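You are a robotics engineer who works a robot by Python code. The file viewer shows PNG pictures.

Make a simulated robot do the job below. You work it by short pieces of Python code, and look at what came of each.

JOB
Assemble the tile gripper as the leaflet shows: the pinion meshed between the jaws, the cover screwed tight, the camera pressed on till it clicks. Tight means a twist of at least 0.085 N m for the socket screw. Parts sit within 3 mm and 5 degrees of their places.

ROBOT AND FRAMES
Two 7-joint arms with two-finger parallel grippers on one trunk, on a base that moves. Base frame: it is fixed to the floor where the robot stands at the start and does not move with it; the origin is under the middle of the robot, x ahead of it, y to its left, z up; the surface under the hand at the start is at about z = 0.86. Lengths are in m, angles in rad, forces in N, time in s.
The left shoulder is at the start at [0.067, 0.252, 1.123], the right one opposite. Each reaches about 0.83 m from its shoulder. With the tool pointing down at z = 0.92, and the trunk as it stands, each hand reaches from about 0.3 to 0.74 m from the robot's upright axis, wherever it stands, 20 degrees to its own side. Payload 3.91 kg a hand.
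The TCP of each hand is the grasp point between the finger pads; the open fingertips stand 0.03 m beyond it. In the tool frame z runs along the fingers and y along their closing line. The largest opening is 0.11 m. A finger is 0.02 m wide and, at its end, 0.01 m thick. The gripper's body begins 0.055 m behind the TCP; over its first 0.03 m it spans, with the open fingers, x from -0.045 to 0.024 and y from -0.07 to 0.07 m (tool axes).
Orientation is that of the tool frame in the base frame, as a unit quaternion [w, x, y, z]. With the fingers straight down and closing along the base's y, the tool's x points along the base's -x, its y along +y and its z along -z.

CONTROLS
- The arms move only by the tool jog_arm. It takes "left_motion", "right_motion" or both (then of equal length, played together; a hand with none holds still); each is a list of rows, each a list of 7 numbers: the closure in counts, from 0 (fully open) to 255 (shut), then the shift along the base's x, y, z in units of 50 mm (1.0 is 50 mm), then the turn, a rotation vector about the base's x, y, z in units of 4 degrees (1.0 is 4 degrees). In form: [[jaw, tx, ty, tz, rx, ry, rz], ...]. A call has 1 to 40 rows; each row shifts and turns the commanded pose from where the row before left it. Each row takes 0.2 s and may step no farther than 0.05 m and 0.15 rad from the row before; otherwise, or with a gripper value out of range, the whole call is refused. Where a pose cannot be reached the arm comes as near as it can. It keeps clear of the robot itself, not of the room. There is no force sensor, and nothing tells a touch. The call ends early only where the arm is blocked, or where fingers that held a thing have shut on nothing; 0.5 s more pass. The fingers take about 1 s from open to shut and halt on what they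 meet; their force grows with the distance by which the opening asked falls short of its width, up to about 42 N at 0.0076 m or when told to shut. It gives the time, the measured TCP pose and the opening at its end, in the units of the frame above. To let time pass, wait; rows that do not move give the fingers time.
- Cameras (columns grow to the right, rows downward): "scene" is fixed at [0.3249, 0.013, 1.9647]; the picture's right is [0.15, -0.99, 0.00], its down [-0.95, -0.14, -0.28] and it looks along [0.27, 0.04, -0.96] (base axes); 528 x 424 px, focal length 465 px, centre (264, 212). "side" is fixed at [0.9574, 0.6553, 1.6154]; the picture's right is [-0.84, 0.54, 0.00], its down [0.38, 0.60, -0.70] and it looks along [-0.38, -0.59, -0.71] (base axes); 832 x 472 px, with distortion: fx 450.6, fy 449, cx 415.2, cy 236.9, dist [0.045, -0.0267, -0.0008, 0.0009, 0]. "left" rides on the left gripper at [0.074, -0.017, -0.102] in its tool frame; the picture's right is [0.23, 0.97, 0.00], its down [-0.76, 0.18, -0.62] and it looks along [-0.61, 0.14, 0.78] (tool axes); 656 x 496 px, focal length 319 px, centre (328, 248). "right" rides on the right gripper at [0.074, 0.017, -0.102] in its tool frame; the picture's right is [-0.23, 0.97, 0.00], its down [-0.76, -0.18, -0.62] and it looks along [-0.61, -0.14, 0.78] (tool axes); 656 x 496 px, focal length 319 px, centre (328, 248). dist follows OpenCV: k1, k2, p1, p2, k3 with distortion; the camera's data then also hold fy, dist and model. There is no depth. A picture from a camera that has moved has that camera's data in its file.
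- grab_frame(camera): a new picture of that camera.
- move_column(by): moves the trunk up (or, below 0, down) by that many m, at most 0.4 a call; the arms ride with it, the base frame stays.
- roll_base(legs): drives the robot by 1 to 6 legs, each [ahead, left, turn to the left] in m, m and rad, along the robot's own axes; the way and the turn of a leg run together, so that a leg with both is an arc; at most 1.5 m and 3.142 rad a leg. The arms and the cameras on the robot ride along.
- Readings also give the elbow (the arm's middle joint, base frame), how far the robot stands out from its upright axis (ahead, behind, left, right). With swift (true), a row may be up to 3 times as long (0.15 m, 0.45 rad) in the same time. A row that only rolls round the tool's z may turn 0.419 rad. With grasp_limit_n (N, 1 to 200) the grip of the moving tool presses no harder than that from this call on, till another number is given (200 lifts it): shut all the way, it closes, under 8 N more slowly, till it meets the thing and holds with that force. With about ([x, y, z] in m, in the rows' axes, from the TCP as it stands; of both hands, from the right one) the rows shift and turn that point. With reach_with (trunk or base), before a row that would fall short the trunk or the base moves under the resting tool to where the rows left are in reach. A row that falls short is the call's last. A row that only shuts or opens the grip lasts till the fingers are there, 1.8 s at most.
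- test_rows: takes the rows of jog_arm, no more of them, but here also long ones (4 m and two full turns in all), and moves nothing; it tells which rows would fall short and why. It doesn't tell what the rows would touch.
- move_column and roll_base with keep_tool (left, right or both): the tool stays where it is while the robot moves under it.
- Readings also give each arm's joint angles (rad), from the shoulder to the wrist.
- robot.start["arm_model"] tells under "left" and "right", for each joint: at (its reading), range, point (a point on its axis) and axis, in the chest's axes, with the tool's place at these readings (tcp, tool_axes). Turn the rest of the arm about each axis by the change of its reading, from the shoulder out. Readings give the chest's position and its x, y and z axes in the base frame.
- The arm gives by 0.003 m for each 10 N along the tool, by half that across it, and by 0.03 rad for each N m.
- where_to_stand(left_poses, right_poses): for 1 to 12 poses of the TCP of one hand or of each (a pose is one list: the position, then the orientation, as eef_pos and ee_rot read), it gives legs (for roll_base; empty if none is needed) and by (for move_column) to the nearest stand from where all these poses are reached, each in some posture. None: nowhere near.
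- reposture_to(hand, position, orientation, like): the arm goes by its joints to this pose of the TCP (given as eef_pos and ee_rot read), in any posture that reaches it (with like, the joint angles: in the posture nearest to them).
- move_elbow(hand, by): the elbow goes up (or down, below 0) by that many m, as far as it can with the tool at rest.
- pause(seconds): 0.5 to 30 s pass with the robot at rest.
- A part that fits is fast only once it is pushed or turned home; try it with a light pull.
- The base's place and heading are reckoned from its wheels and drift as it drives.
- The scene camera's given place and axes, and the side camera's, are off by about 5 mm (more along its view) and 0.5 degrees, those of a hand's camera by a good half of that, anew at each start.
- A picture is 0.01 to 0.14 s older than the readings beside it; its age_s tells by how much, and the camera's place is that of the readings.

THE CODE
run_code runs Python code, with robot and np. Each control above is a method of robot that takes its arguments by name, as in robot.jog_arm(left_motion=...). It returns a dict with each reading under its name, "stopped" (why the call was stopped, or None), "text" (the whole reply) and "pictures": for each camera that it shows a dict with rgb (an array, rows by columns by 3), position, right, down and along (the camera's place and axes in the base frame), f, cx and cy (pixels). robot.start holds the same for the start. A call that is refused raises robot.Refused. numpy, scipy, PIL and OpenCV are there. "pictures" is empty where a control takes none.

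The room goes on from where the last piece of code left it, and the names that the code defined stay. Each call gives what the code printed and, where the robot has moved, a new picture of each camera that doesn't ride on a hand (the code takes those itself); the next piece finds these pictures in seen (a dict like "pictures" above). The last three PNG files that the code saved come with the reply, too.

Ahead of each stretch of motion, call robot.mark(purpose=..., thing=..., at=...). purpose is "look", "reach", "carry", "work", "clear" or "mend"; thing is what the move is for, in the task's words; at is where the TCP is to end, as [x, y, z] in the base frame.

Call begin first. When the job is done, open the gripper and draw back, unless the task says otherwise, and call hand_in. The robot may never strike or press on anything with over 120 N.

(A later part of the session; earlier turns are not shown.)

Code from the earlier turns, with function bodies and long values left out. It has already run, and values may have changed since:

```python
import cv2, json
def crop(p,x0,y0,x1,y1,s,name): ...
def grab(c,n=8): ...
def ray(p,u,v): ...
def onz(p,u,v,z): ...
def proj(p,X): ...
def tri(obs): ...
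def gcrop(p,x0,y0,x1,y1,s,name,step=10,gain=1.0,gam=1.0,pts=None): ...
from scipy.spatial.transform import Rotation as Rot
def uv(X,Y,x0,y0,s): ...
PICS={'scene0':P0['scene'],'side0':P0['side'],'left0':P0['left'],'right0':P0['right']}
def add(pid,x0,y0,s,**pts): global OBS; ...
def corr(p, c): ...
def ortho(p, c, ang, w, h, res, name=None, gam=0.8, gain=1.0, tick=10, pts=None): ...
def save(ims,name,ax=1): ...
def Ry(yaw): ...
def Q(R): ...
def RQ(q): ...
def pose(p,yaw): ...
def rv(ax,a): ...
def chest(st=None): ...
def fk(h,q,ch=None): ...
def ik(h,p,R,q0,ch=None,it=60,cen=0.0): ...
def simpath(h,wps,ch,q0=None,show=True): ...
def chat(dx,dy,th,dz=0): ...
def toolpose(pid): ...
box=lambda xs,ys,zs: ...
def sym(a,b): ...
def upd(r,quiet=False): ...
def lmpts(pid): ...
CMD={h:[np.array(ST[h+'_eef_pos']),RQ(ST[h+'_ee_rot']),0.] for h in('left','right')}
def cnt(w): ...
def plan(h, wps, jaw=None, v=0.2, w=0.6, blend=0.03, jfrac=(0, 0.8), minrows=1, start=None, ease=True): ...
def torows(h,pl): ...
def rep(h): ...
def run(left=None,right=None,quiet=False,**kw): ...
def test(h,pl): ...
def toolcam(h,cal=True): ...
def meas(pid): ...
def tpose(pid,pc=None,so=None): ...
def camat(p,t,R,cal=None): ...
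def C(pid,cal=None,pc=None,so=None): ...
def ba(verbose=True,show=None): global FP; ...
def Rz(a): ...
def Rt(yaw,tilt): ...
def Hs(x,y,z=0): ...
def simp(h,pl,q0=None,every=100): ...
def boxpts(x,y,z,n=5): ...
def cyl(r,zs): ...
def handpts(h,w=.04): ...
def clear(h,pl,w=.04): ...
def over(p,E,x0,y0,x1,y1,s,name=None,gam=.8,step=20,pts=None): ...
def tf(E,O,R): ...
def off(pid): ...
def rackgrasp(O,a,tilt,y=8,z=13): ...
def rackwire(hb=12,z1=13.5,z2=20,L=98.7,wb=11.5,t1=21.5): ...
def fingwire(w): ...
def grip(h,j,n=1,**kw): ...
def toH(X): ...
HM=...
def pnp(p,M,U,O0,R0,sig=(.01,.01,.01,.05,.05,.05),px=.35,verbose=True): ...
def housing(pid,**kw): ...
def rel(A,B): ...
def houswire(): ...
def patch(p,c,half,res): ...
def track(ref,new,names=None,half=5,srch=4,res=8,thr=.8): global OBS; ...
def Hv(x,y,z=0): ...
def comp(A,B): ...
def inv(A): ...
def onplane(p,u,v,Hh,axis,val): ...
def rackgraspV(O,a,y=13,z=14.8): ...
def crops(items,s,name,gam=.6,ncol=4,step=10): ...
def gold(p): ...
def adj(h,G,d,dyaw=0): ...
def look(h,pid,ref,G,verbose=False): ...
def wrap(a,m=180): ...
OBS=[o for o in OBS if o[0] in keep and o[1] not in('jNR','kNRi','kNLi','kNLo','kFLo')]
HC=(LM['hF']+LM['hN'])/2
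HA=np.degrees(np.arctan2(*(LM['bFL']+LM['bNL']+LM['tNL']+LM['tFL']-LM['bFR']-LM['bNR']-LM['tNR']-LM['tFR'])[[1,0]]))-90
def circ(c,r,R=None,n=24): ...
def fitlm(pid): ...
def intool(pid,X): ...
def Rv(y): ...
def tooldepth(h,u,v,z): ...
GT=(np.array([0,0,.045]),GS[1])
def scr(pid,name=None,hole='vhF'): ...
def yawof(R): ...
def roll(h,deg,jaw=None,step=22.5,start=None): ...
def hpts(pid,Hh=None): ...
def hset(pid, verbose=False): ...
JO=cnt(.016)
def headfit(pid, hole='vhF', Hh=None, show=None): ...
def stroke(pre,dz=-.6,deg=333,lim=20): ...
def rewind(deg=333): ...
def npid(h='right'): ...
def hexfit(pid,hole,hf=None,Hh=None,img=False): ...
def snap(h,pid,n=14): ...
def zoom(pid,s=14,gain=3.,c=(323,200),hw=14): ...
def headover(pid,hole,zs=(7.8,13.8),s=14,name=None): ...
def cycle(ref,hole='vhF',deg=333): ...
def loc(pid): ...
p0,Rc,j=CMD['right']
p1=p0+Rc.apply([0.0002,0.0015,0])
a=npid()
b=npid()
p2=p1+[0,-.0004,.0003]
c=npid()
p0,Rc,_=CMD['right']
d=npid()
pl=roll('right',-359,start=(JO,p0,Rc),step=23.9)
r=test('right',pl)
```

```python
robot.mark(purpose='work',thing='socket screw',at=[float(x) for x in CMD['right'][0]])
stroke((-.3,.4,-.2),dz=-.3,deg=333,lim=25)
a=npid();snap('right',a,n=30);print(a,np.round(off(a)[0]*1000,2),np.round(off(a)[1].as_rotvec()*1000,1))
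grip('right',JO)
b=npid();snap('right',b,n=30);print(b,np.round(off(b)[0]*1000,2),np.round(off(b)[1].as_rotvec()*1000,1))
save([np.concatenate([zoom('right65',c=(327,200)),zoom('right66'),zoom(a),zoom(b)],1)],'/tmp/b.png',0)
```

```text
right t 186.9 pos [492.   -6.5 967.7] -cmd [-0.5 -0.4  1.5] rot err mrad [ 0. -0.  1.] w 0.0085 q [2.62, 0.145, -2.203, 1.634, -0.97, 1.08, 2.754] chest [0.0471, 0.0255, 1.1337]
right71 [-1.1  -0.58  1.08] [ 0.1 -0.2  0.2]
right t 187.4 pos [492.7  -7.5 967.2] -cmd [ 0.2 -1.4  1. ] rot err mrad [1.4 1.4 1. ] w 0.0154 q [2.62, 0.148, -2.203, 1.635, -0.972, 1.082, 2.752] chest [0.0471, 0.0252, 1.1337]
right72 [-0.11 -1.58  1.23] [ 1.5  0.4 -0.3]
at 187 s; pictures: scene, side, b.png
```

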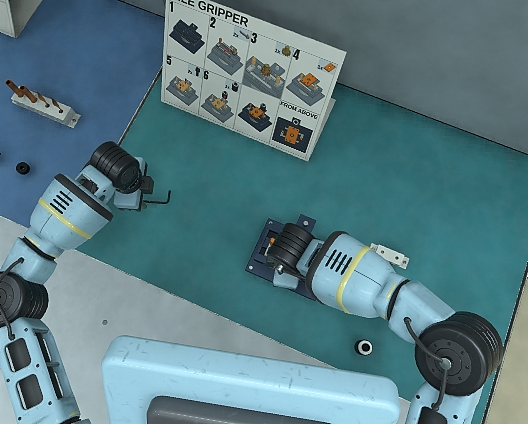

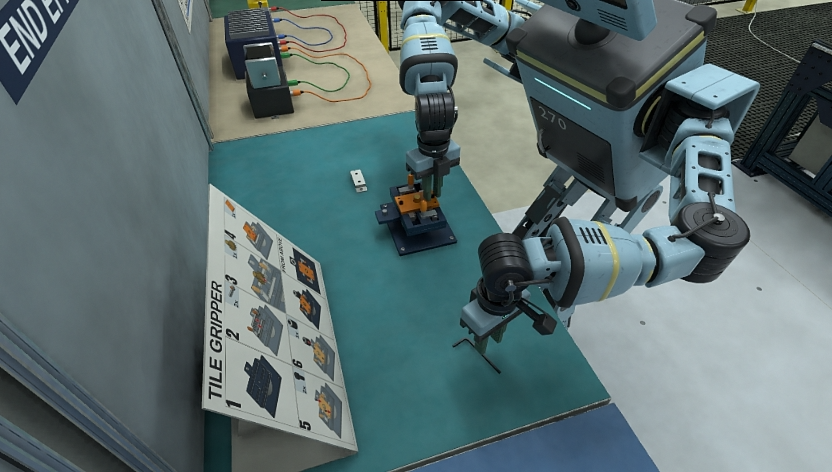

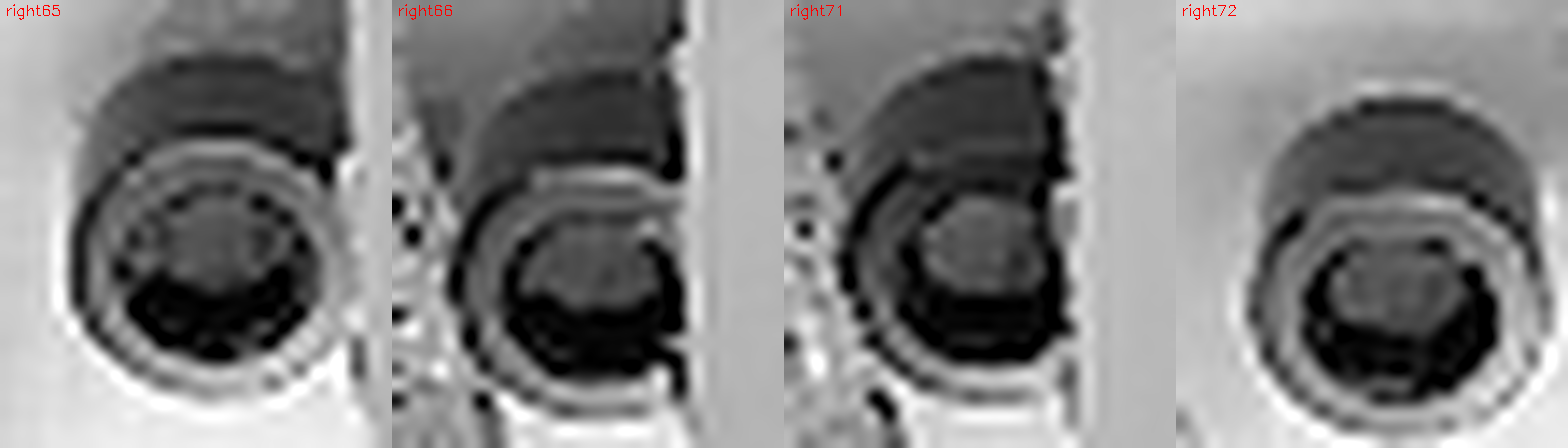

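```python
from scipy.ndimage import gaussian_filter
from scipy.optimize import minimize,least_squares
SS=4
def sockrays(pid,cuv,hw=12,zt=None):
    p=C(pid);u0,v0=int(round(cuv[0])),int(round(cuv[1]))
    us=u0-hw-.5+(np.arange((2*hw+1)*SS)+.5)/SS;vs=v0-hw-.5+(np.arange((2*hw+1)*SS)+.5)/SS
    U,V=np.meshgrid(us,vs);d=p['along']+((U-p['cx'])/p['f'])[...,None]*p['right']+((V-p['cy'])/p['f'])[...,None]*p['down']
    zt=HC[2]+.0138 if zt is None else zt
    c=onz(p,cuv[0],cuv[1],zt);s=d[...,:2]/-d[...,2:];P=(p['position'][:2]+s*(p['position'][2]-zt)-c[:2])*1000
    Y=p['f32'][v0-hw:v0+hw+1,u0-hw:u0+hw+1]@[.299,.587,.114]
    return P,s,Y
def socklab(P,s,cx,cy,ph,a,c,dc,D,R):
    Q_=P-[cx,cy];an=np.radians(ph+30+60*np.arange(6));N=np.stack([np.cos(an),np.sin(an)])
    e=Q_@N;g=s@N;r=np.hypot(Q_[...,0],Q_[...,1])
    den=g+c/dc;tf=np.where(den>1e-6,(a+c-e)/np.maximum(den,1e-6),99);tw=np.where(g>1e-6,(a-e)/np.maximum(g,1e-6),99)
    L=np.where(tw.min(-1)<D,7+tw.argmin(-1),13);L=np.where(tf.min(-1)<dc,1+tf.argmin(-1),L);L=np.where(e.max(-1)>a+c,0,L)
    sec=((np.arctan2(Q_[...,1],Q_[...,0])+np.pi)/(2*np.pi)*16).astype(int)%16
    return np.where(r>R,14+sec,L),r
def sockfit1(dat,x,geo,psf,ret=False):
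    P,s,Y=dat;L,r=socklab(P,s,*x,*geo);n=Y.shape[0]
    B=(L[None]==np.arange(30)[:,None,None]).astype(np.float32).reshape(30,n,SS,n,SS).mean((2,4))
    B=gaussian_filter(B,(0,psf[0],psf[0]),mode='nearest');B=B+psf[1]*(B-gaussian_filter(B,(0,psf[2],psf[2]),mode='nearest'))
    r0=np.hypot(P[...,0],P[...,1]).reshape(n,SS,n,SS).mean((1,3));W=np.where(r0<3.8,1,np.where(r0<4.3,.4,np.where(r0<5.6,.12,0)))
    A=(B*W).reshape(30,-1).T;y=(Y*W).ravel()
    reg=np.zeros((12,30))
    for k in range(6): reg[k,1+k]=.25;reg[k,0]=-.2;reg[6+k,7+k]=.4
    co=np.linalg.lstsq(np.r_[A,reg],np.r_[y,np.zeros(12)],rcond=None)[0];M=np.tensordot(co,B,1)
    cost=(((np.maximum(M,0)-Y)*W)**2).sum()+((reg@co)**2).sum()
    return (cost,M,co) if ret else cost
def headuv(pid,c=(323,200)):
    Y=PICS[pid]['f32'].mean(2).astype(np.float32);lg=np.log(Y+6);a=np.linspace(0,2*np.pi,48,endpoint=False);best=(-9,);p=C(pid);zt=HC[2]+.0138
    for du in np.arange(-8,8.1,.5):
        for dv in np.arange(-8,8.1,.5):
            X=onz(p,c[0]+du,c[1]+dv,zt);ring=np.stack([np.cos(a),np.sin(a),0*a],1)/1000
            f=lambda Z:(lambda m:cv2.remap(lg,m[None,:,0],m[None,:,1],cv2.INTER_LINEAR)[0])(proj(p,Z).astype(np.float32))
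            sc=np.mean(f(X+5.1*ring)-f(X+4.3*ring))
            if sc>best[0]:best=(sc,c[0]+du,c[1]+dv)
    return best[1:]
ids=['right60','right61','right62','right63','right65','right69','right70','right72']
DAT={k:sockrays(k,headuv(k)) for k in ids}
GEO=[2.7,.5,.5,3.5,4.75];PSF=[.4,.8,1.0]
import time;t0=time.time()
def sockscan(dat,geo,psf,step=5):
    out=[];xy=[0,0]
    for ph in np.arange(0,60,step):
        m=minimize(lambda z:sockfit1(dat,(*z,ph),geo,psf),xy,method='Nelder-Mead',options=dict(initial_simplex=np.array(xy)+[[0,0],[.15,0],[0,.15]],xatol=.03,fatol=3,maxfev=30));xy=m.x;out.append((ph,m.fun,*xy))
    return np.array(out)
SC={}
for k in ids:
    SC[k]=o=sockscan(DAT[k],GEO,PSF);print(k,np.round(o[o[:,1].argmin()],2),np.round(o[:,1]).astype(int),round(time.time()-t0))
def show(Y): return np.stack([np.clip(cv2.resize((255*np.clip(Y*3/255,0,1)**.6).astype(np.float32),None,fx=7,fy=7,interpolation=cv2.INTER_NEAREST),0,255).astype(np.uint8)]*3,2)
def bestx(o): b=o[o[:,1].argmin()];return (b[2],b[3],b[0])
save([np.concatenate([show(DAT[k][2]) for k in ids],1),np.concatenate([show(sockfit1(DAT[k],bestx(SC[k]),GEO,PSF,True)[1]) for k in ids],1)],'/tmp/b.png',0)
```

```text
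right60 [ 2.50000e+01  3.46376e+03 -4.00000e-02  1.00000e-01] [3669 3511 3491 3557 3712 3464 3618 3896 3998 4045 3741 3684] 2
right61 [ 3.00000e+01  3.78842e+03 -2.00000e-01 -7.00000e-02] [4474 4387 4170 4044 3911 3797 3788 3943 4032 4126 4280 4439] 3
right62 [3.00000e+01 3.37385e+03 7.00000e-02 3.00000e-02] [4831 4736 4530 4241 3965 3662 3374 3423 3599 3983 4274 4760] 5
right63 [ 3.50000e+01  3.26522e+03 -6.00000e-02 -3.00000e-02] [3972 4123 4021 4009 3913 3680 3292 3265 3310 3344 3427 3759] 6
right65 [ 2.50000e+01  9.41276e+03 -2.50000e-01  3.70000e-01] [10083 10049 10263 10037  9811  9413  9613  9496 10020 10200 10331 10087] 8
right69 [ 5.00000e+00  5.07991e+03 -2.00000e-02  2.70000e-01] [5321 5080 5158 5420 5588 5663 5767 6223 6413 6551 6083 5513] 9
right70 [ 4.50000e+01  3.72307e+03 -1.10000e-01  1.00000e-02] [4385 4526 4480 4355 4202 4235 3984 3827 3764 3723 3810 4064] 11
right72 [5.000000e+01 1.040877e+04 1.500000e-01 2.070000e+00] [10937 10762 10967 11269 11801 12542 13028 13476 13331 10568 10409 10501] 12
at 187 s; pictures: b.png
```

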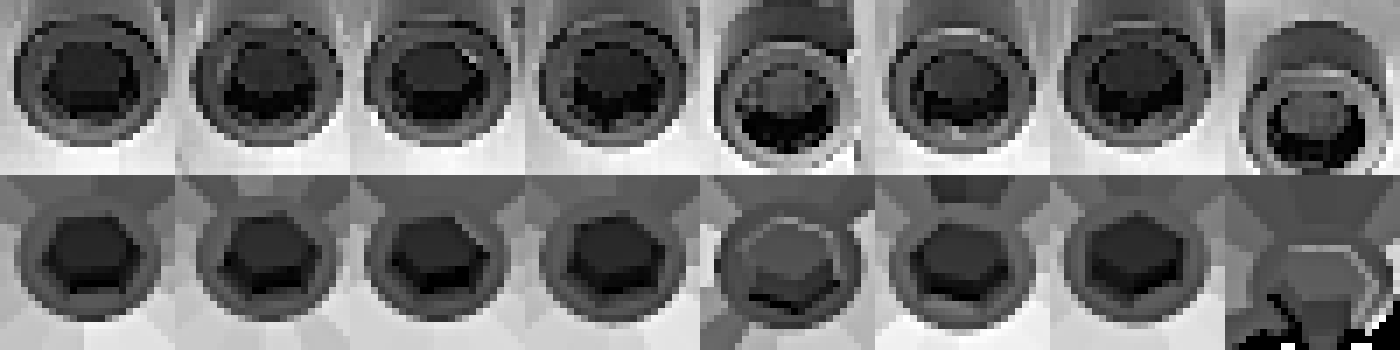

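```python
DAT['right65']=sockrays('right65',(328,200.5));DAT['right72']=sockrays('right72',(324.5,203.8))
def refine(k,x,geo,psf):
    m=minimize(lambda z:sockfit1(DAT[k],z,geo,psf),x,method='Nelder-Mead',options=dict(initial_simplex=np.array(x)+[[0,0,0],[.12,0,0],[0,.12,0],[0,0,5]],maxfev=50));return m.x,m.fun
for k in ['right65','right72']: SC[k]=sockscan(DAT[k],GEO,PSF)
XS={k:bestx(SC[k]) for k in ids}
for it in range(3):
    z0=np.r_[GEO,PSF]
    f=lambda z:sum(sockfit1(DAT[k],XS[k],np.abs(z[:5]),np.abs(z[5:])) for k in ids)
    m=minimize(f,z0,method='Nelder-Mead',options=dict(initial_simplex=np.r_[[z0],z0+np.diag([.15,.15,.2,.5,.15,.15,.4,.3])],maxfev=250))
    GEO,PSF=list(np.abs(m.x[:5])),list(np.abs(m.x[5:]));print(np.round(m.x,2),round(m.fun))
    for k in ids: SC[k]=sockscan(DAT[k],GEO,PSF);XS[k]=refine(k,bestx(SC[k]),GEO,PSF)[0]
for k in ids: print(k,np.round(XS[k],2),np.round(SC[k][:,1]).astype(int))
save([np.concatenate([show(DAT[k][2]) for k in ids],1),np.concatenate([show(sockfit1(DAT[k],XS[k],GEO,PSF,True)[1]) for k in ids],1)],'/tmp/b.png',0)
print(np.round(DAT['right70'][2][2:23,2:23]).astype(int))
```

```text
[2.71 0.49 0.48 3.74 4.83 0.42 1.02 0.42] 41475
[2.71 0.49 0.48 3.74 4.83 0.42 1.01 0.42] 40934
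[2.71 0.49 0.48 3.72 4.83 0.42 1.07 0.39] 41030
right60 [ 0.15  0.23 11.47] [3106 2966 2945 3015 3148 2985 3148 3333 3407 3345 3137 3094]
right61 [-0.2  -0.14 25.03] [3858 3794 3652 3467 3121 3110 3184 3250 3440 3522 3591 3749]
right62 [ 7.000e-02 -1.000e-02  3.011e+01] [4339 4246 4141 3920 3742 3428 3207 3304 3444 3739 4007 4319]
right63 [-0.08 -0.05 35.13] [3457 3617 3518 3421 3201 3079 2892 2880 2914 2987 3021 3227]
right65 [4.000e-02 9.000e-02 4.497e+01] [10319 10310 10218 10106  9766  9719  9510  9840  9995  9465 10012 10310]
right69 [-0.    0.27  7.91] [5054 4732 4707 4927 5050 5296 5356 5728 5985 6178 5750 5331]
right70 [-0.19 -0.17 39.92] [3710 3823 3789 3690 3438 3428 3356 3170 3130 3142 3265 3453]
right72 [ 2.40e-01 -2.00e-02  2.91e+01] [12347 11893 11744 11874 11883 11727 11709 12347 12121 12405 12792 12867]
[[43 27 18 16 13 12  9  6  6  5  5  5  9 11 13 14 13 16 21 30 20]
 [46 25 17 13 13 10 12 20 26 24 26 25 23 16 10 16 16 16 20 27 31]
 [49 22 19 12 18 18 20  8  4  5  6  5  7  6  0  3  6 18 19 23 35]
 [45 25  1  1  8  5  7  6  8  8  9  9  8  6 10 11  0  0 20 22 41]
 [45  2  5  7  7  7 10 12  8  3  4  2 12 11  9  9 11  8  2 23 39]
 [25  2  8  9  9  9  0  2  4  5  4  5  5  1  6 12  9 11  1  9 37]
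 [ 6  8 10  6 13  0  5  5  5  5  5  5  5  4  1  3 11 11 12  1 32]
 [ 3 10 10 12  1  5  4  4  5  5  5  5  5  4  4  3  6 13 11  9 18]
 [ 4 11 10  6  0  6  4  4  5  5  4  4  5  4  4  3  0 12 12 16  4]
 [ 6 11 13  2  0  7  4  4  5  5  4  5  5  4  6  0  0 12 12 14  2]
 [ 6 12 14  3  7  0  6  5  4  4  4  4  5  6  0  0  0  8 14 15 11]
 [ 4 12 14  4  5  0  0  0  0  5  2  3  0  0  0  0  0 14 15 13  7]
 [ 3 13 15  7  5  0  0  0  1  1  1  0  0  0  0  0  0 15 15 17 36]
 [ 8 11 15 17  3  0  0  0  1  1  1  0  0  0  5  6  8 18 14 16 55]
 [47  5  8 21 13  3  5 10  0  0  0  0  9 16  8  6 27 17 10 32 69]
 [61 36  8 18 23 13  2  7  3  9  0 16 22 17 12 26 22 11 18 83 63]
 [57 70 39  9 16 21 20 12  6  8 19 25 21 22 24 20 15 14 77 66 58]
 [55 62 70 50 10 15 19 24 26 26 26 24 27 24 19 13 46 89 78 68 60]
 [57 60 64 75 71 50 12 14 16 15 16 18 17 13 54 73 83 76 72 66 67]
 [59 62 64 73 74 78 83 75 65 53 44 57 61 82 81 79 76 76 74 69 68]
 [58 59 63 70 71 71 71 74 83 83 86 76 80 77 77 79 77 76 75 74 73]]
at 187 s; pictures: b.png
```

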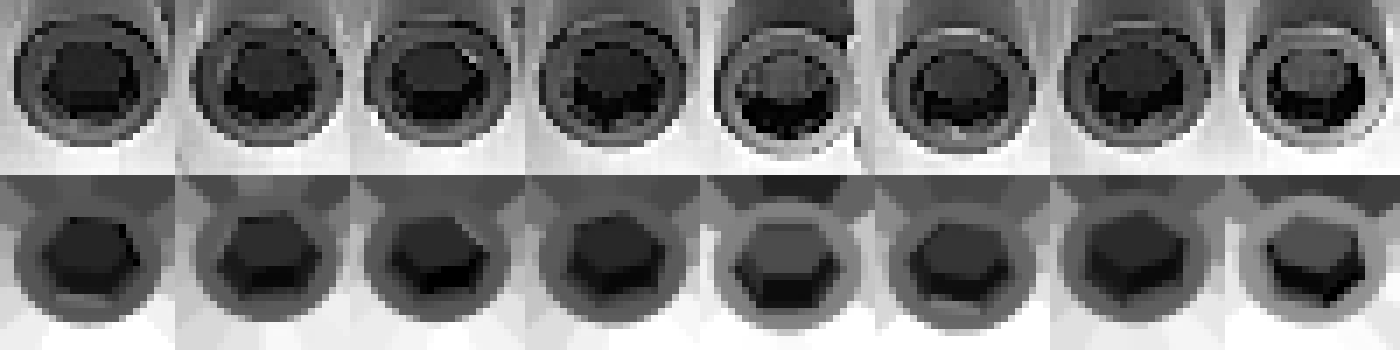

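```python
ks=['right59','right64','right65','right66','right67','right71','right72']
print([ (o[1]) for o in OBS if o[0]=='right59'],[ (o[1]) for o in OBS if o[0]=='right51'])
def hom(a,b):
    A=np.sqrt(PICS[a]['f32'].mean(2)).astype(np.float32);B=np.sqrt(PICS[b]['f32'].mean(2)).astype(np.float32)
    m=np.zeros(A.shape,np.uint8);m[10:255,60:420]=1;m[160:,235:400]=0
    W=np.eye(2,3,dtype=np.float32)
    for g in (15,5,3): cc,W=cv2.findTransformECC(A,B,W,cv2.MOTION_AFFINE,(3,200,1e-7),m,g)
    return cc,W
def yawimg(a,b):
    cc,W=hom(a,b);p=C(a);z=HC[2]+.006
    uvs=np.array([[170,135],[345,135.]]);X=[onz(p,*u,z) for u in uvs];X2=[onz(p,*(W@np.r_[u,1]),z) for u in uvs]
    an=lambda X:np.arctan2(*(X[1]-X[0])[[1,0]])
    return cc,-((an(X2)-an(X)+np.pi)%(2*np.pi)-np.pi)*1000
for k in ks:
    st=PICS[k]['st'];e=(RQ(st['right_ee_rot'])*PICS[k]['cmd'][1].inv()).as_rotvec()*1000
    print(k,np.round(yawimg('right65',k),3),'off',np.round(off(k)[1].as_rotvec()*1000,1),'read',np.round(e,1),st['right_joint angles'])
for k in ['right42','right44','right45','right46','right51']: 
    try: print(k,headfit(k,'vhF'))
    except Exception as ex: print(k,ex)
gcrop(PICS['right72'],60,0,460,290,3.5,'/tmp/a.png',step=20,gam=.6,pts=hpts('right72'))
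```

```text
['vdF', 'tabR', 'tabL', 'peg'] ['vhN', 'vNL', 'vdF', 'vFR', 'vNR', 'peg', 'tabL', 'iNL', 'vdN', 'tabR']
right59 [0.988 7.476] off [ 0.8 -3.8 -2.9] read [ 1.3 -4.3 -1.9] [2.574, 0.176, -2.133, 1.632, -1.04, 1.138, 2.793]
right64 [0.994 4.897] off [ 0.3  2.6 -1.6] read [0.  2.8 1. ] [2.532, 0.197, -2.087, 1.628, -1.087, 1.176, 2.812]
right65 [1. 0.] off [-0.   1.5 -4.4] read [ 1.4  1.4 -4.7] [2.531, 0.195, -2.086, 1.621, -1.086, 1.178, 2.808]
right66 [0.995 8.643] off [-1.5  1.1  4. ] read [-1.4  1.4  6.6] [2.534, 0.199, -2.086, 1.632, -1.087, 1.176, 2.808]
right67 [0.996 7.832] off [-2.4  6.1  4.6] read [-1.3  7.1  6.6] [2.532, 0.197, -2.084, 1.628, -1.086, 1.18, 2.805]
right71 [0.985 6.527] off [ 0.1 -0.2  0.2] read [ 0. -0.  1.] [2.62, 0.145, -2.203, 1.634, -0.97, 1.08, 2.754]
right72 [0.986 5.521] off [ 1.5  0.4 -0.3] read [1.4 1.4 1. ] [2.62, 0.148, -2.203, 1.635, -0.972, 1.082, 2.752]
right42 [ 0.81 17.6  -0.4 ]
right44 [ 0.85 16.6  -0.4 ]
right45 [ 0.81 15.7  -0.4 ]
right46 [ 0.57 14.7  -0.4 ]
right51 [ 0.5 13.7 -0.2]
at 187 s; pictures: a.png
```

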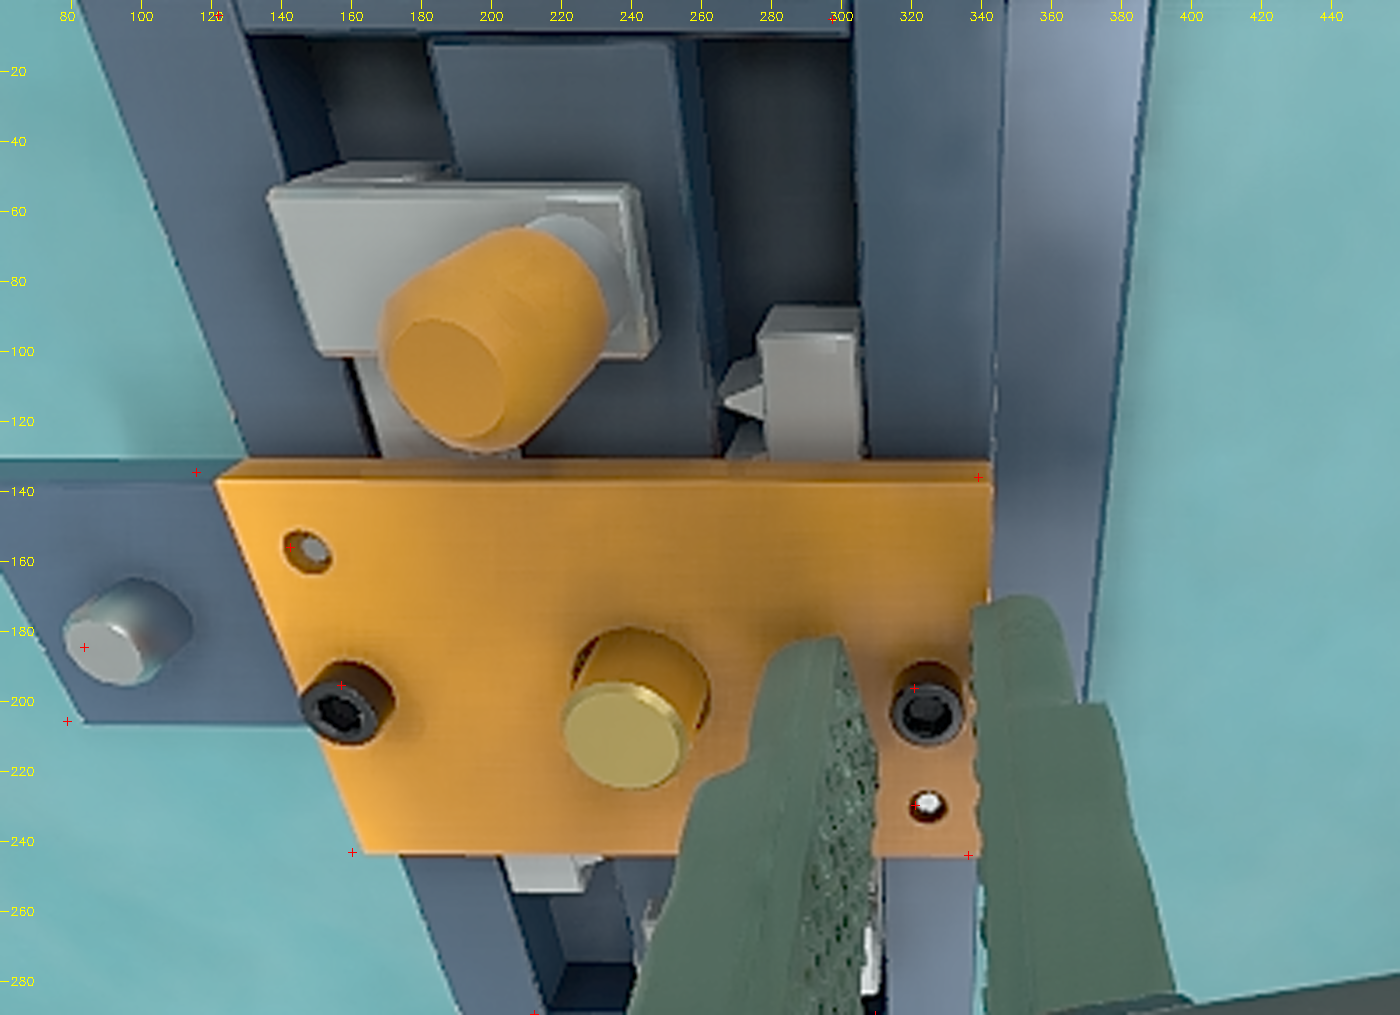

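```python
from scipy.ndimage import map_coordinates
def edgepts():
    E=[]
    for a,b in(((27.9,-45.4),(27.9,45.4)),((27.9,45.4),(-27.9,45.4)),((-27.9,45.4),(-27.9,-45.4)),((-27.9,-45.4),(27.9,-45.4))):
        a,b=np.array(a),np.array(b);L=np.linalg.norm(b-a);t=(b-a)/L
        for s in np.arange(2,L-2,.7): E.append((*(a+s*t),7.8,t[1],-t[0],0))
    return np.array(E)
EP=edgepts()
def coverfit(pid,Hh=None,rng=(3,1.2,.8),ret=False):
    p=C(pid);im=p['f32'];Hh=Hh or (HC+[-.001,.001,.0005],Rz(HA-90))
    org=((im[...,0]-im[...,2])/(im.sum(2)+30)).astype(np.float32);lum=(im@[.299,.587,.114]).astype(np.float32)
    grn=((im[...,1]>im[...,0]+4)&(im[...,1]>im[...,2]+3)&(im[...,1]<150))|(lum<25);grn[285:]=True
    grn=cv2.dilate(cv2.morphologyEx(grn.astype(np.uint8),cv2.MORPH_OPEN,np.ones((4,4),np.uint8)),np.ones((7,7),np.uint8))
    W=lambda H,X:H[0]+H[1].apply(X/1000);H0=Hh
    for rg in rng:
        ts=np.arange(-rg,rg+.01,.05);obs=[];cam=Hh[1].inv().apply(p['position']-Hh[0])*1000
        for e in EP:
            m=proj(p,W(Hh,e[:3]+ts[:,None]*e[3:]))
            if m.min()<3 or m[:,0].max()>652 or m[:,1].max()>285 or grn[m[:,1].astype(int),m[:,0].astype(int)].any(): continue
            v=np.stack([map_coordinates(im[...,c],m[:,::-1].T,order=1) for c in range(3)],1);g=np.linalg.norm(gaussian_filter(v,(5,0),order=(1,0),mode='nearest'),axis=1)
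            i=g.argmax()
            if 0<i<len(ts)-1 and g[i]>.4 and map_coordinates(org,m[:1,::-1].T,order=1)[0]>.1: obs.append((*e,*m[i]))
        obs=np.array(obs);d=p['along']+((obs[:,6]-p['cx'])/p['f'])[:,None]*p['right']+((obs[:,7]-p['cy'])/p['f'])[:,None]*p['down']
        mk=lambda x:(H0[0]+x[:3]/1000,Rot.from_rotvec(x[3:]/1000)*H0[1])
        def res(x):
            H=mk(x);o=H[1].inv().apply(p['position']-H[0])*1000;dd=H[1].inv().apply(d);X=o+dd*((7.8-o[2])/dd[:,2])[:,None]
            return np.r_[((X-obs[:,:3])*obs[:,3:6]).sum(1)/.15,x[:3]/3,x[3:5]/1.,x[5]/10]
        r=least_squares(res,np.zeros(6),loss='soft_l1');Hh=mk(r.x)
    return (Hh,obs,r.fun[:-6]*.15) if ret else Hh
def headz(pid,hole,Hh):
    # far rim of the head's top against the cover: centre of that arc on the plane z=13.8
    p=C(pid);lum=(p['f32']@[.299,.587,.114]).astype(np.float32);c0=np.array([*HM[hole][:2],13.8]);cam=Hh[1].inv().apply(p['position']-Hh[0])*1000
    v=(c0-cam)[:2];sl=np.linalg.norm(v)/(cam[2]-13.8);v/=np.linalg.norm(v);a0=np.arctan2(v[1],v[0]);out=[]
    for z,aa in((13.8,np.radians(np.arange(-70,71,5))),(7.8,np.radians(np.arange(130,231,5)))):
        rs=[]
        for a in aa:
            ts=np.arange(3.3,7.2,.02);X=np.r_[c0[:2],z]+ts[:,None]*[np.cos(a+a0),np.sin(a+a0),0];m=proj(p,Hh[0]+Hh[1].apply(X/1000))
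            g=gaussian_filter(map_coordinates(lum,m[:,::-1].T,order=1),10,order=1,mode='nearest');rs.append(ts[g.argmax()])
        out.append((aa,np.array(rs)))
    aa,rs=out[0];f=least_squares(lambda x:np.hypot(rs*np.cos(aa)-x[0],rs*np.sin(aa)-x[1])-4.75,[0,0],loss='soft_l1',f_scale=.1).x
    aa,rs=out[1];g=least_squares(lambda x:np.hypot(rs*np.cos(aa)-x[0],rs*np.sin(aa)-x[1])-4.75,[0,0],loss='soft_l1',f_scale=.1).x
    return np.round([13.8+f[0]/sl,f[1],7.8+g[0]/sl,g[1]],2)
HH={}
for k in ['right42','right44','right45','right46','right51','right60','right61','right62','right63','right65','right69','right70','right72']:
    has=sum(o[0]==k for o in OBS)>=4
    Hh,obs,rs=coverfit(k,housing(k,verbose=False) if has else None,ret=True);HH[k]=Hh
    print(k,len(obs),'rms %.2f'%np.sqrt(np.median(rs**2)),'far',headz(k,'vhF',Hh),'near',headz(k,'vhN',Hh) if int(k[5:])>59 else '')
    if k=='right70': gcrop(PICS[k],60,0,460,290,3.5,'/tmp/a.png',step=20,gam=.6,pts=obs[::3,6:])
```

```text
right42 280 rms 0.05 far [17.23 -0.57  9.93 -0.12] near 
right44 288 rms 0.06 far [16.08 -0.5   9.81 -0.33] near 
right45 280 rms 0.05 far [15.22 -0.51  9.33 -0.56] near 
right46 283 rms 0.05 far [14.11 -0.5   8.45 -0.5 ] near 
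right51 281 rms 0.05 far [13.13 -0.23  7.39 -0.17] near 
right60 186 rms 0.06 far [13.39 -0.4   7.88 -0.4 ] near [16.51 -0.47  6.02  2.16]
right61 172 rms 0.06 far [13.27 -0.6   7.76 -0.64] near [17.37 -1.4   5.38  1.71]
right62 173 rms 0.06 far [13.25 -0.51  7.86 -0.51] near [16.43 -1.37  5.71  2.23]
right63 159 rms 0.05 far [13.61 -0.69  8.12 -0.6 ] near [15.61 -1.72  6.43  2.08]
right65 286 rms 0.06 far [13.58  0.27  7.97  0.34] near [13.66 -0.1   8.15  0.15]
right69 175 rms 0.04 far [13.74 -0.28  8.24 -0.3 ] near [15.55 -1.28  9.68 -0.82]
right70 152 rms 0.05 far [13.67 -0.15  8.21 -0.29] near [15.41 -1.28  9.49 -0.86]
right72 250 rms 0.09 far [13.98  0.35  8.24  0.46] near [13.83  0.06  8.02  0.08]
at 187 s; pictures: a.png
```

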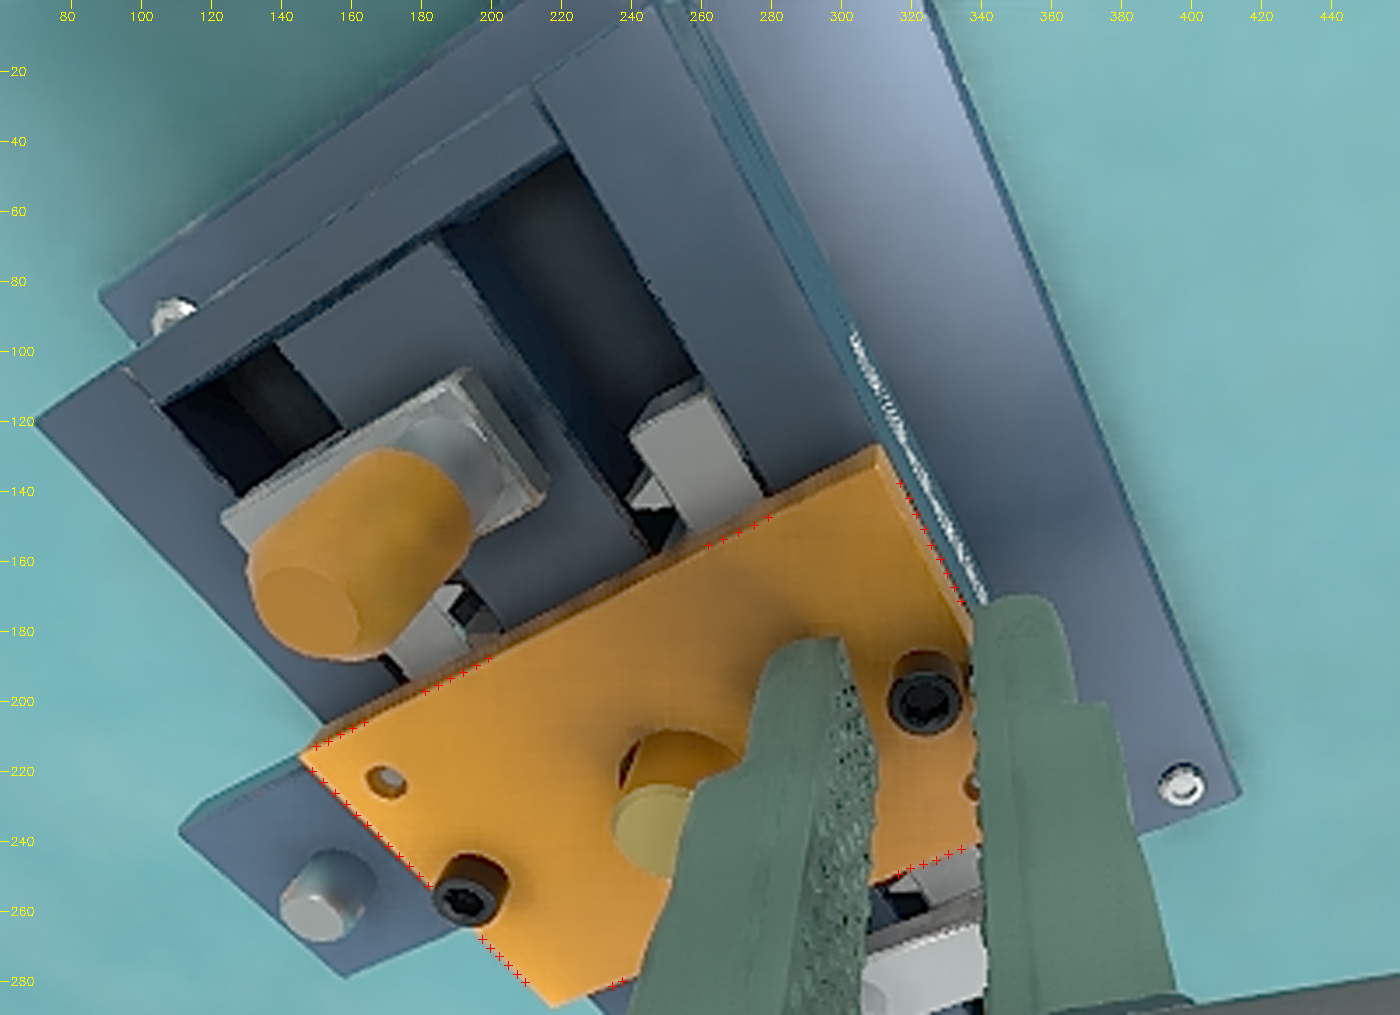

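```python
def motorerr(k):
    st=PICS[k]['st'];ch=(np.array(st['chest position']),np.array(st['chest axes']).T)
    x,M,_,_=fk('right',st['right_joint angles'],chest());c=PICS[k]['cmd']
    return np.round((x-c[0])*1000,1),np.round((Rot.from_matrix(M)*c[1].inv()).as_rotvec()*1000,1)
for i in range(40,73):
    k='right%d'%i;print(k,PICS[k]['st']['right_gripper_width'],round(yawof(PICS[k]['cmd'][1])),*motorerr(k),np.round(off(k)[1].as_rotvec()*1000,1))
def hexview(k,hole,res=22,gain=2.5):
    Hh=HH.get(k) or housing(k,verbose=False)
    o=ortho(C(k),Hh[0]+Hh[1].apply(np.array([*HM[hole][:2],13.8])/1000),HA,13,13,res,gam=.55,gain=gain,tick=50);cv2.putText(o,k,(5,15),0,.5,(255,0,0));return o
save([np.concatenate([hexview(k,'vhF') for k in ['right51','right63','right65','right70','right72']],1),np.concatenate([hexview(k,'vhN') for k in ['right63','right65','right69','right70','right72']],1)],'/tmp/b.png',0)
```

```text
right40 0.0088 -136 [ 0.7 -1.2 -0.6] [  1.6   2.3 -10.3] [ 1.  -4.8 -8.9]
right41 0.0088 74 [ 0.6 -1.1  0.8] [ 3.4  0.6 -6.1] [13.  -2.3 -5.8]
right42 0.0157 47 [ 0.2 -1.5  0.7] [-1.   4.2 -0.7] [ 4.6  2.5 -2. ]
right43 0.009 74 [ 0.1 -1.8  1. ] [-4.9 -0.3 -1. ] [-4.2 -0.5 -1.6]
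right44 0.0159 47 [-0.3 -0.5 -1.6] [1.8 4.6 0. ] [ 6.   1.  -0.9]
right45 0.0154 47 [-0.4 -1.3  1.1] [-1.2  0.1  6.9] [4.8 0.6 6.3]
right46 0.0159 47 [ 0.  -1.1  2.1] [-1.8 -4.8  3.4] [ 2.9 -4.9  1. ]
right47 0.0088 16 [ 0.3 -0.7 -1.7] [-5.1 -0.5  2.7] [-3.5 -3.1 -0.1]
right48 0.0088 -74 [ 0.3 -1.6  0.4] [2.7 0.8 1.1] [ 0.7  0.8 -1.3]
right49 0.0088 -164 [-1.  -1.1 -2.7] [-0.3  2.2 -3.6] [-0.1  0.1 -3.5]
right50 0.0088 74 [ 0.4 -0.3 -0.3] [-5.1  1.5 -0. ] [-4.2  0.5 -2.2]
right51 0.0156 74 [ 0.7 -1.5 -0.1] [-6.4  1.9 -3.5] [ 1.7  0.8 -3.5]
right52 0.0187 20 [ 0.4 -2.1  0.5] [-1.4 -0.1  0.5] [-1.8 -0.6 -2.1]
right53 0.0187 20 [ 0.2 -1.7 -1.5] [-1.4  2.7 -2. ] [-0.1 -2.  -1.8]
right54 0.0089 20 [ 0.1 -1.4 -1.4] [-1.1  0.4 -1.7] [-0.1 -2.  -1.8]
right55 0.0086 58 [-0.3 -2.   1.9] [-4.   1.7 -1.4] [2.2 3.2 0.3]
right56 0.0086 58 [ 0.3 -1.5 -1.5] [-2.1  3.4 -3.5] [-3.   2.3 -2.2]
right57 0.0086 58 [-0.7 -0.7 -2.1] [-3.1  4.6 -2.9] [-2.6  2.5 -2.8]
right58 0.0086 58 [-0.6 -1.4 -1.2] [-2.6  7.7 -1.4] [6.3 0.9 4.4]
right59 0.0086 88 [-0.6 -1.9  1.3] [-0.7 -2.2 -1.8] [ 0.8 -3.8 -2.9]
right60 0.0153 61 [ 0.6 -0.1  2.1] [-5.  -1.  10.9] [-3.4 -5.3 13.7]
right61 0.0158 61 [-0.7 -0.7 -0.1] [-5.2 -1.2  9. ] [-4.7 -6.2 12.2]
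right62 0.0157 61 [ 0.1 -1.7  2.9] [-2.5 -2.8  9. ] [-3.  -4.7 13.2]
right63 0.0158 61 [-0.6 -1.  -0.2] [-1.  -1.2 11.1] [-1.3 -3.5 12.1]
right64 0.009 88 [-0.8 -1.7  0.4] [-0.7  3.  -2. ] [ 0.3  2.6 -1.6]
right65 0.0156 88 [ 0.8 -1.1  1. ] [-0.1  2.  -1.9] [-0.   1.5 -4.4]
right66 0.0088 88 [-0.  -1.8  1.2] [-0.1  2.7  4. ] [-1.5  1.1  4. ]
right67 0.0086 88 [ 0.1 -1.2 -3.8] [-1.4  4.7  6. ] [-2.4  6.1  4.6]
right68 0.0085 62 [ 0.4 -1.7  0.2] [ 0.   4.4 -1.9] [-1.2  3.9 -0.2]
right69 0.0157 62 [ 0.3 -1.1  0.6] [ 0.6  3.1 -1.3] [-1.1  3.9 -1.2]
right70 0.0157 61 [ 0.2 -1.1  1.8] [0.1 0.1 7.9] [1.  0.6 8.4]
right71 0.0085 88 [-0.2 -1.4  1.2] [ 1.2 -0.8 -1.3] [ 0.1 -0.2  0.2]
right72 0.0154 88 [ 0.1 -2.8  1.4] [-0.1 -1.  -0.1] [ 1.5  0.4 -0.3]
at 187 s; pictures: b.png
```

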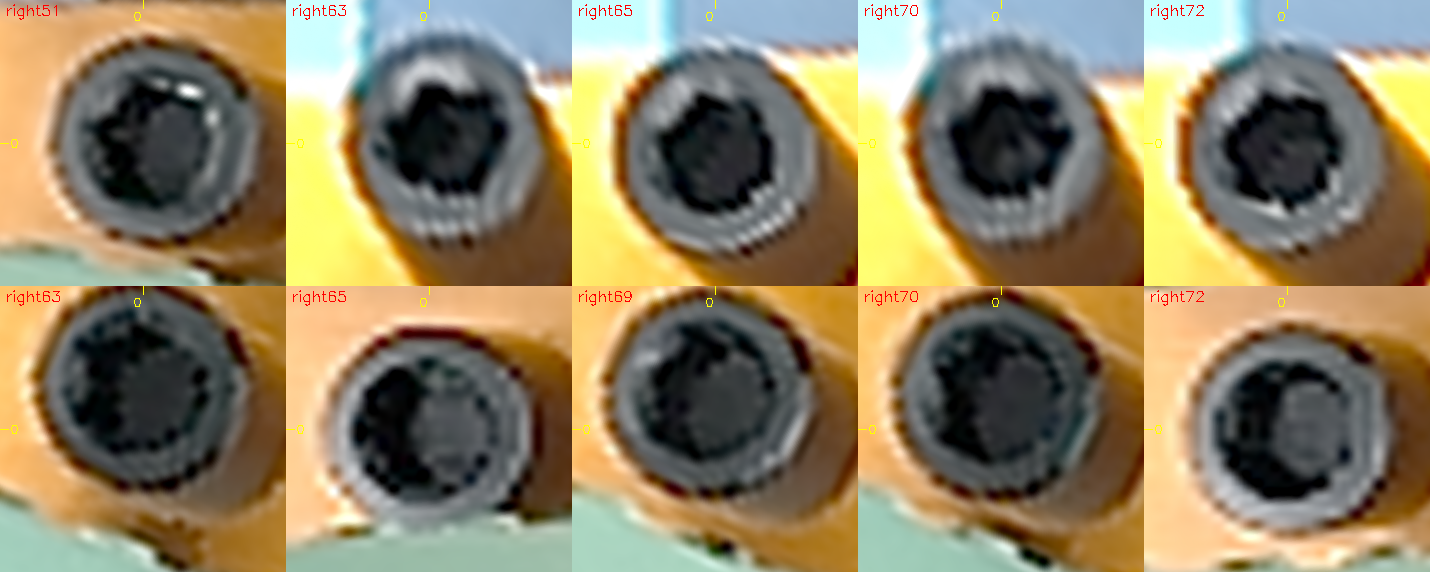

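```python
def rect(k,cuv,res=24,w=13):
    p=C(k);c=onz(p,*cuv,HC[2]+.0143);a=np.radians(HA);up=np.array([np.cos(a),np.sin(a),0]);rt=np.array([np.sin(a),-np.cos(a),0])
    xs=(np.arange(w*res)-w*res/2)/res/1000;X=c+xs[None,:,None]*rt-xs[:,None,None]*up
    m=proj(p,X.reshape(-1,3)).reshape(w*res,w*res,2).astype(np.float32)
    Y=(p['f32']@[.299,.587,.114]).astype(np.float32)
    return cv2.remap(np.sqrt(np.minimum(Y,70)+1),m[...,0],m[...,1],cv2.INTER_LINEAR)
def stack(items):
    ims=[rect(k,c) for k,c in items];ref=ims[0];out=[]
    for im in ims:
        m=cv2.matchTemplate(cv2.GaussianBlur(im,(0,0),4),cv2.GaussianBlur(ref,(0,0),4)[30:-110,30:-30],cv2.TM_CCOEFF_NORMED);_,mx,_,(i,j)=cv2.minMaxLoc(m)
        out.append(np.roll(im,(30-j,30-i),(0,1)))
    return out
A=stack([('right65',(328,200.5)),('right72',(324.5,203.8)),('right64',(324,202)),('right66',(323.5,201.7)),('right67',(323,201.7)),('right71',(323,201))])
B=stack([('right70',(323.7,199.8)),('right69',(323.8,201.5)),('right63',(322,199.7)),('right68',(323,201.7))])
t8=lambda Y:np.stack([np.clip((Y-1)*52,0,255).astype(np.uint8)]*3,2)
z=np.zeros_like(A[0])
save([np.concatenate([t8(x) for x in A[:5]],1),np.concatenate([t8(x) for x in [A[5]]+B],1),np.concatenate([t8(x) for x in [np.mean(A,0),np.mean(B,0),np.mean([A[i] for i in (0,2,3,4)],0),np.mean([A[1],A[5]],0),z]],1)],'/tmp/b.png',0)
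```

```text
at 187 s; pictures: b.png
```

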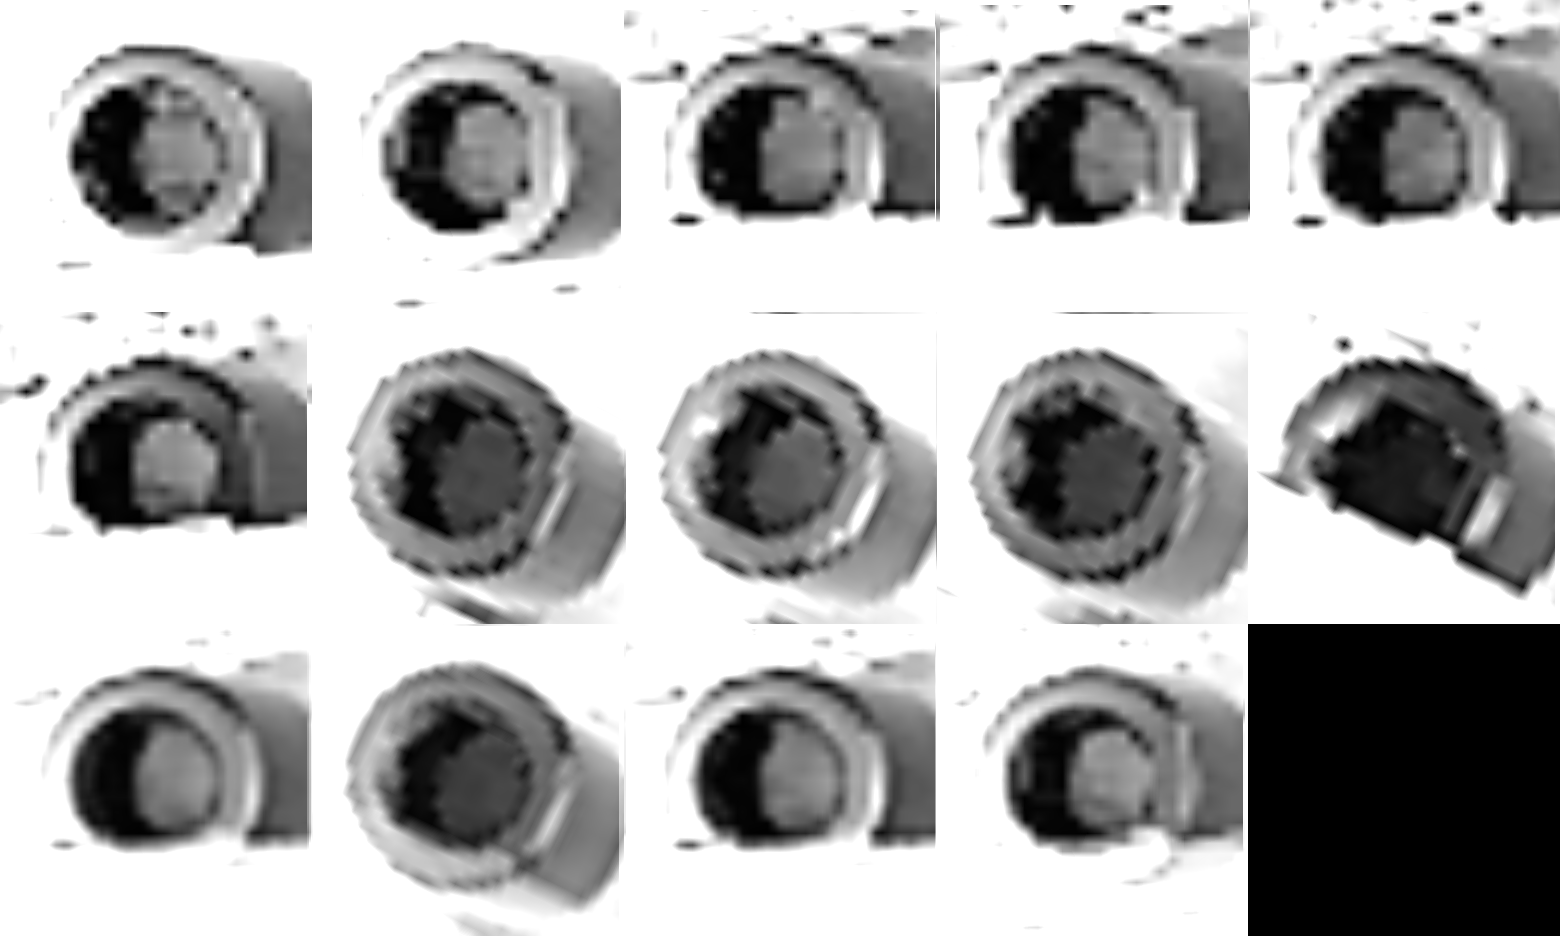

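```python
robot.mark(purpose='work',thing='socket screw',at=[float(x) for x in CMD['right'][0]])
p0,Rc,_=CMD['right']
run(right=roll('right',-239,step=23.9))
a=npid();snap('right',a,n=30);cu=headuv(a);print(a,cu,tooldepth('right',*cu,23.3),np.round(off(a)[0]*1000,2))
gcrop(PICS[a],223,120,423,290,5,'/tmp/a.png',step=20,gam=.6,pts=[cu])
```

```text
right t 189.9 pos [491.1  -5.9 968. ] -cmd [-1.4  0.2  1.8] rot err mrad [ 3.1  3.3 10.3] w 0.0154 q [2.281, 0.291, -1.758, 1.634, -1.36, 1.436, -1.271] chest [0.0469, 0.0253, 1.1341]
right73 (np.float64(324.0), np.float64(200.5)) [ 0.74832987  0.77093792 23.3       ] [-0.63 -0.46  2.04]
at 190 s; pictures: scene, side, a.png
```

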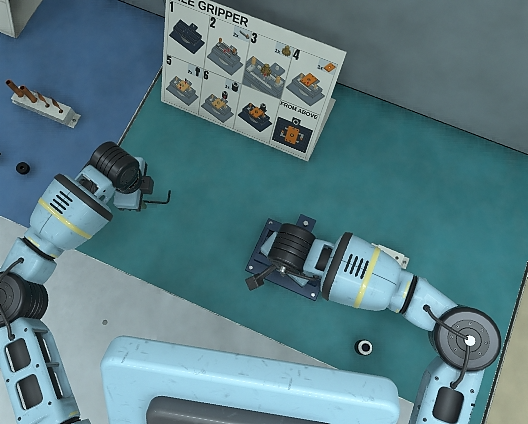

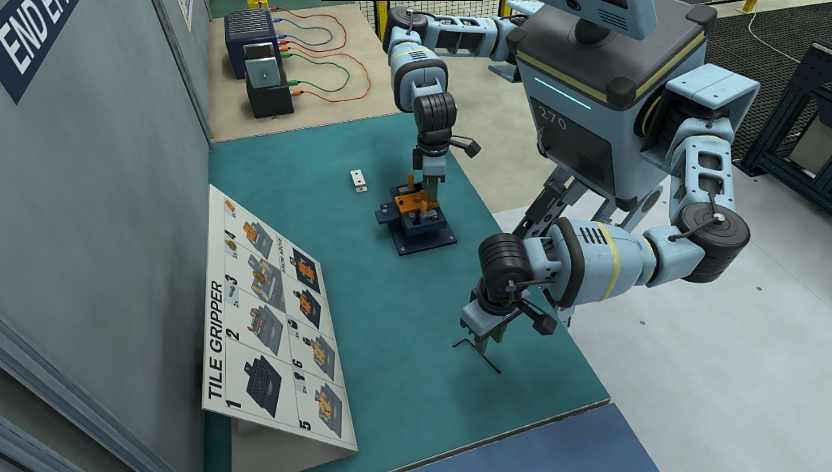

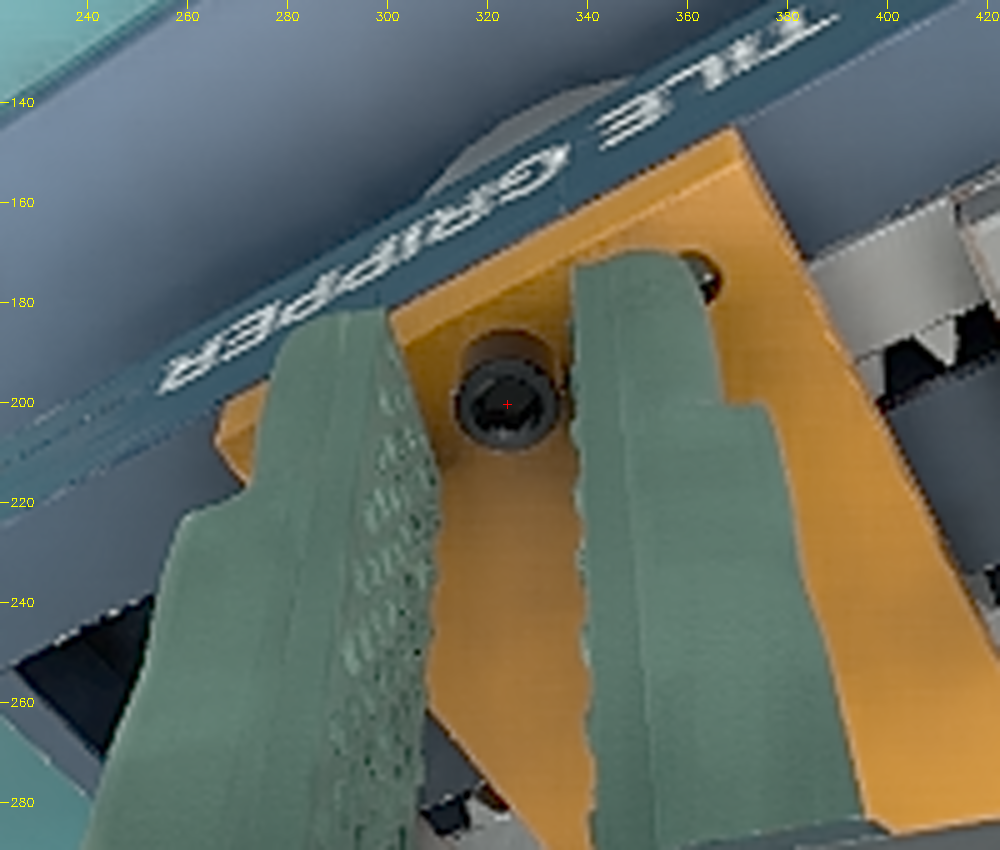

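```python
p0,Rc,_=CMD['right'];p1=p0+[-.0002,0,0]
robot.mark(purpose='work',thing='socket screw',at=[float(x) for x in p1])
def sn():
    a=npid();snap('right',a,n=30);print(a,round(yawof(CMD['right'][1])),np.round(off(a)[0]*1000,2),np.round(off(a)[1].as_rotvec()*1000,1),motorerr(a)[1]);return a
run(right=[(255,p1,Rc)]+roll('right',30,start=(255,p1,Rc),step=10),grasp_limit_n=200);k1=sn()
run(right=roll('right',179,step=20));k2=sn()
run(right=roll('right',30,step=7.5));k3=sn()
grip('right',JO);k4=sn()
ks=['right73',k1,k2,k3,k4]
save([np.concatenate([t8(rect(k,(323.5,201.5))) for k in ks],1),cv2.resize(np.concatenate([zoom(k) for k in ks],1),(312*5,357))],'/tmp/b.png',0)
print(yawimg('right65',k3),yawimg('right65',k4))
```

```text
right t 191.3 pos [493.2  -7.7 966.8] -cmd [ 0.9 -1.6  0.6] rot err mrad [ 3.8  2.4 -0.5] w 0.0088 q [2.318, 0.284, -1.801, 1.632, -1.325, 1.403, -0.749] chest [0.0471, 0.0263, 1.132]
right74 -63 [ 0.24 -1.31  1.24] [ 3.4  2.  -1.2] [2.6 2.9 1.8]
right t 193.5 pos [492.   -6.5 967.3] -cmd [-0.3 -0.4  1.1] rot err mrad [ 0.7 -2.7  2.6] w 0.0088 q [2.564, 0.183, -2.122, 1.635, -1.054, 1.143, 2.271] chest [0.0471, 0.0265, 1.1324]
right75 118 [-0.61 -0.06  1.81] [ 1.8 -2.1  1.2] [ 1.6 -2.   4.2]
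right t 194.7 pos [491.8  -8.3 966.6] -cmd [-0.5 -2.2  0.4] rot err mrad [ 1.4 -1.4  6.6] w 0.0082 q [2.615, 0.152, -2.192, 1.635, -0.983, 1.089, 2.756] chest [0.0469, 0.0263, 1.1325]
right76 88 [-1.4  -1.45  0.85] [ 0.9 -1.7  4.7] [ 0.8 -3.4  3.5]
right t 195.2 pos [492.6  -7.  968.6] -cmd [ 0.3 -0.9  2.4] rot err mrad [ 1.4 -1.4  3.8] w 0.0161 q [2.613, 0.152, -2.192, 1.632, -0.983, 1.089, 2.754] chest [0.0472, 0.0263, 1.1325]
right77 88 [ 0.81 -1.    1.98] [ 1.9 -2.1  3.1] [ 1.9 -2.9  3.3]
(0.9868658660561306, np.float64(10.803723432631251)) (0.9903790464294598, np.float64(8.208344301811277))
at 195 s; pictures: scene, side, b.png
```

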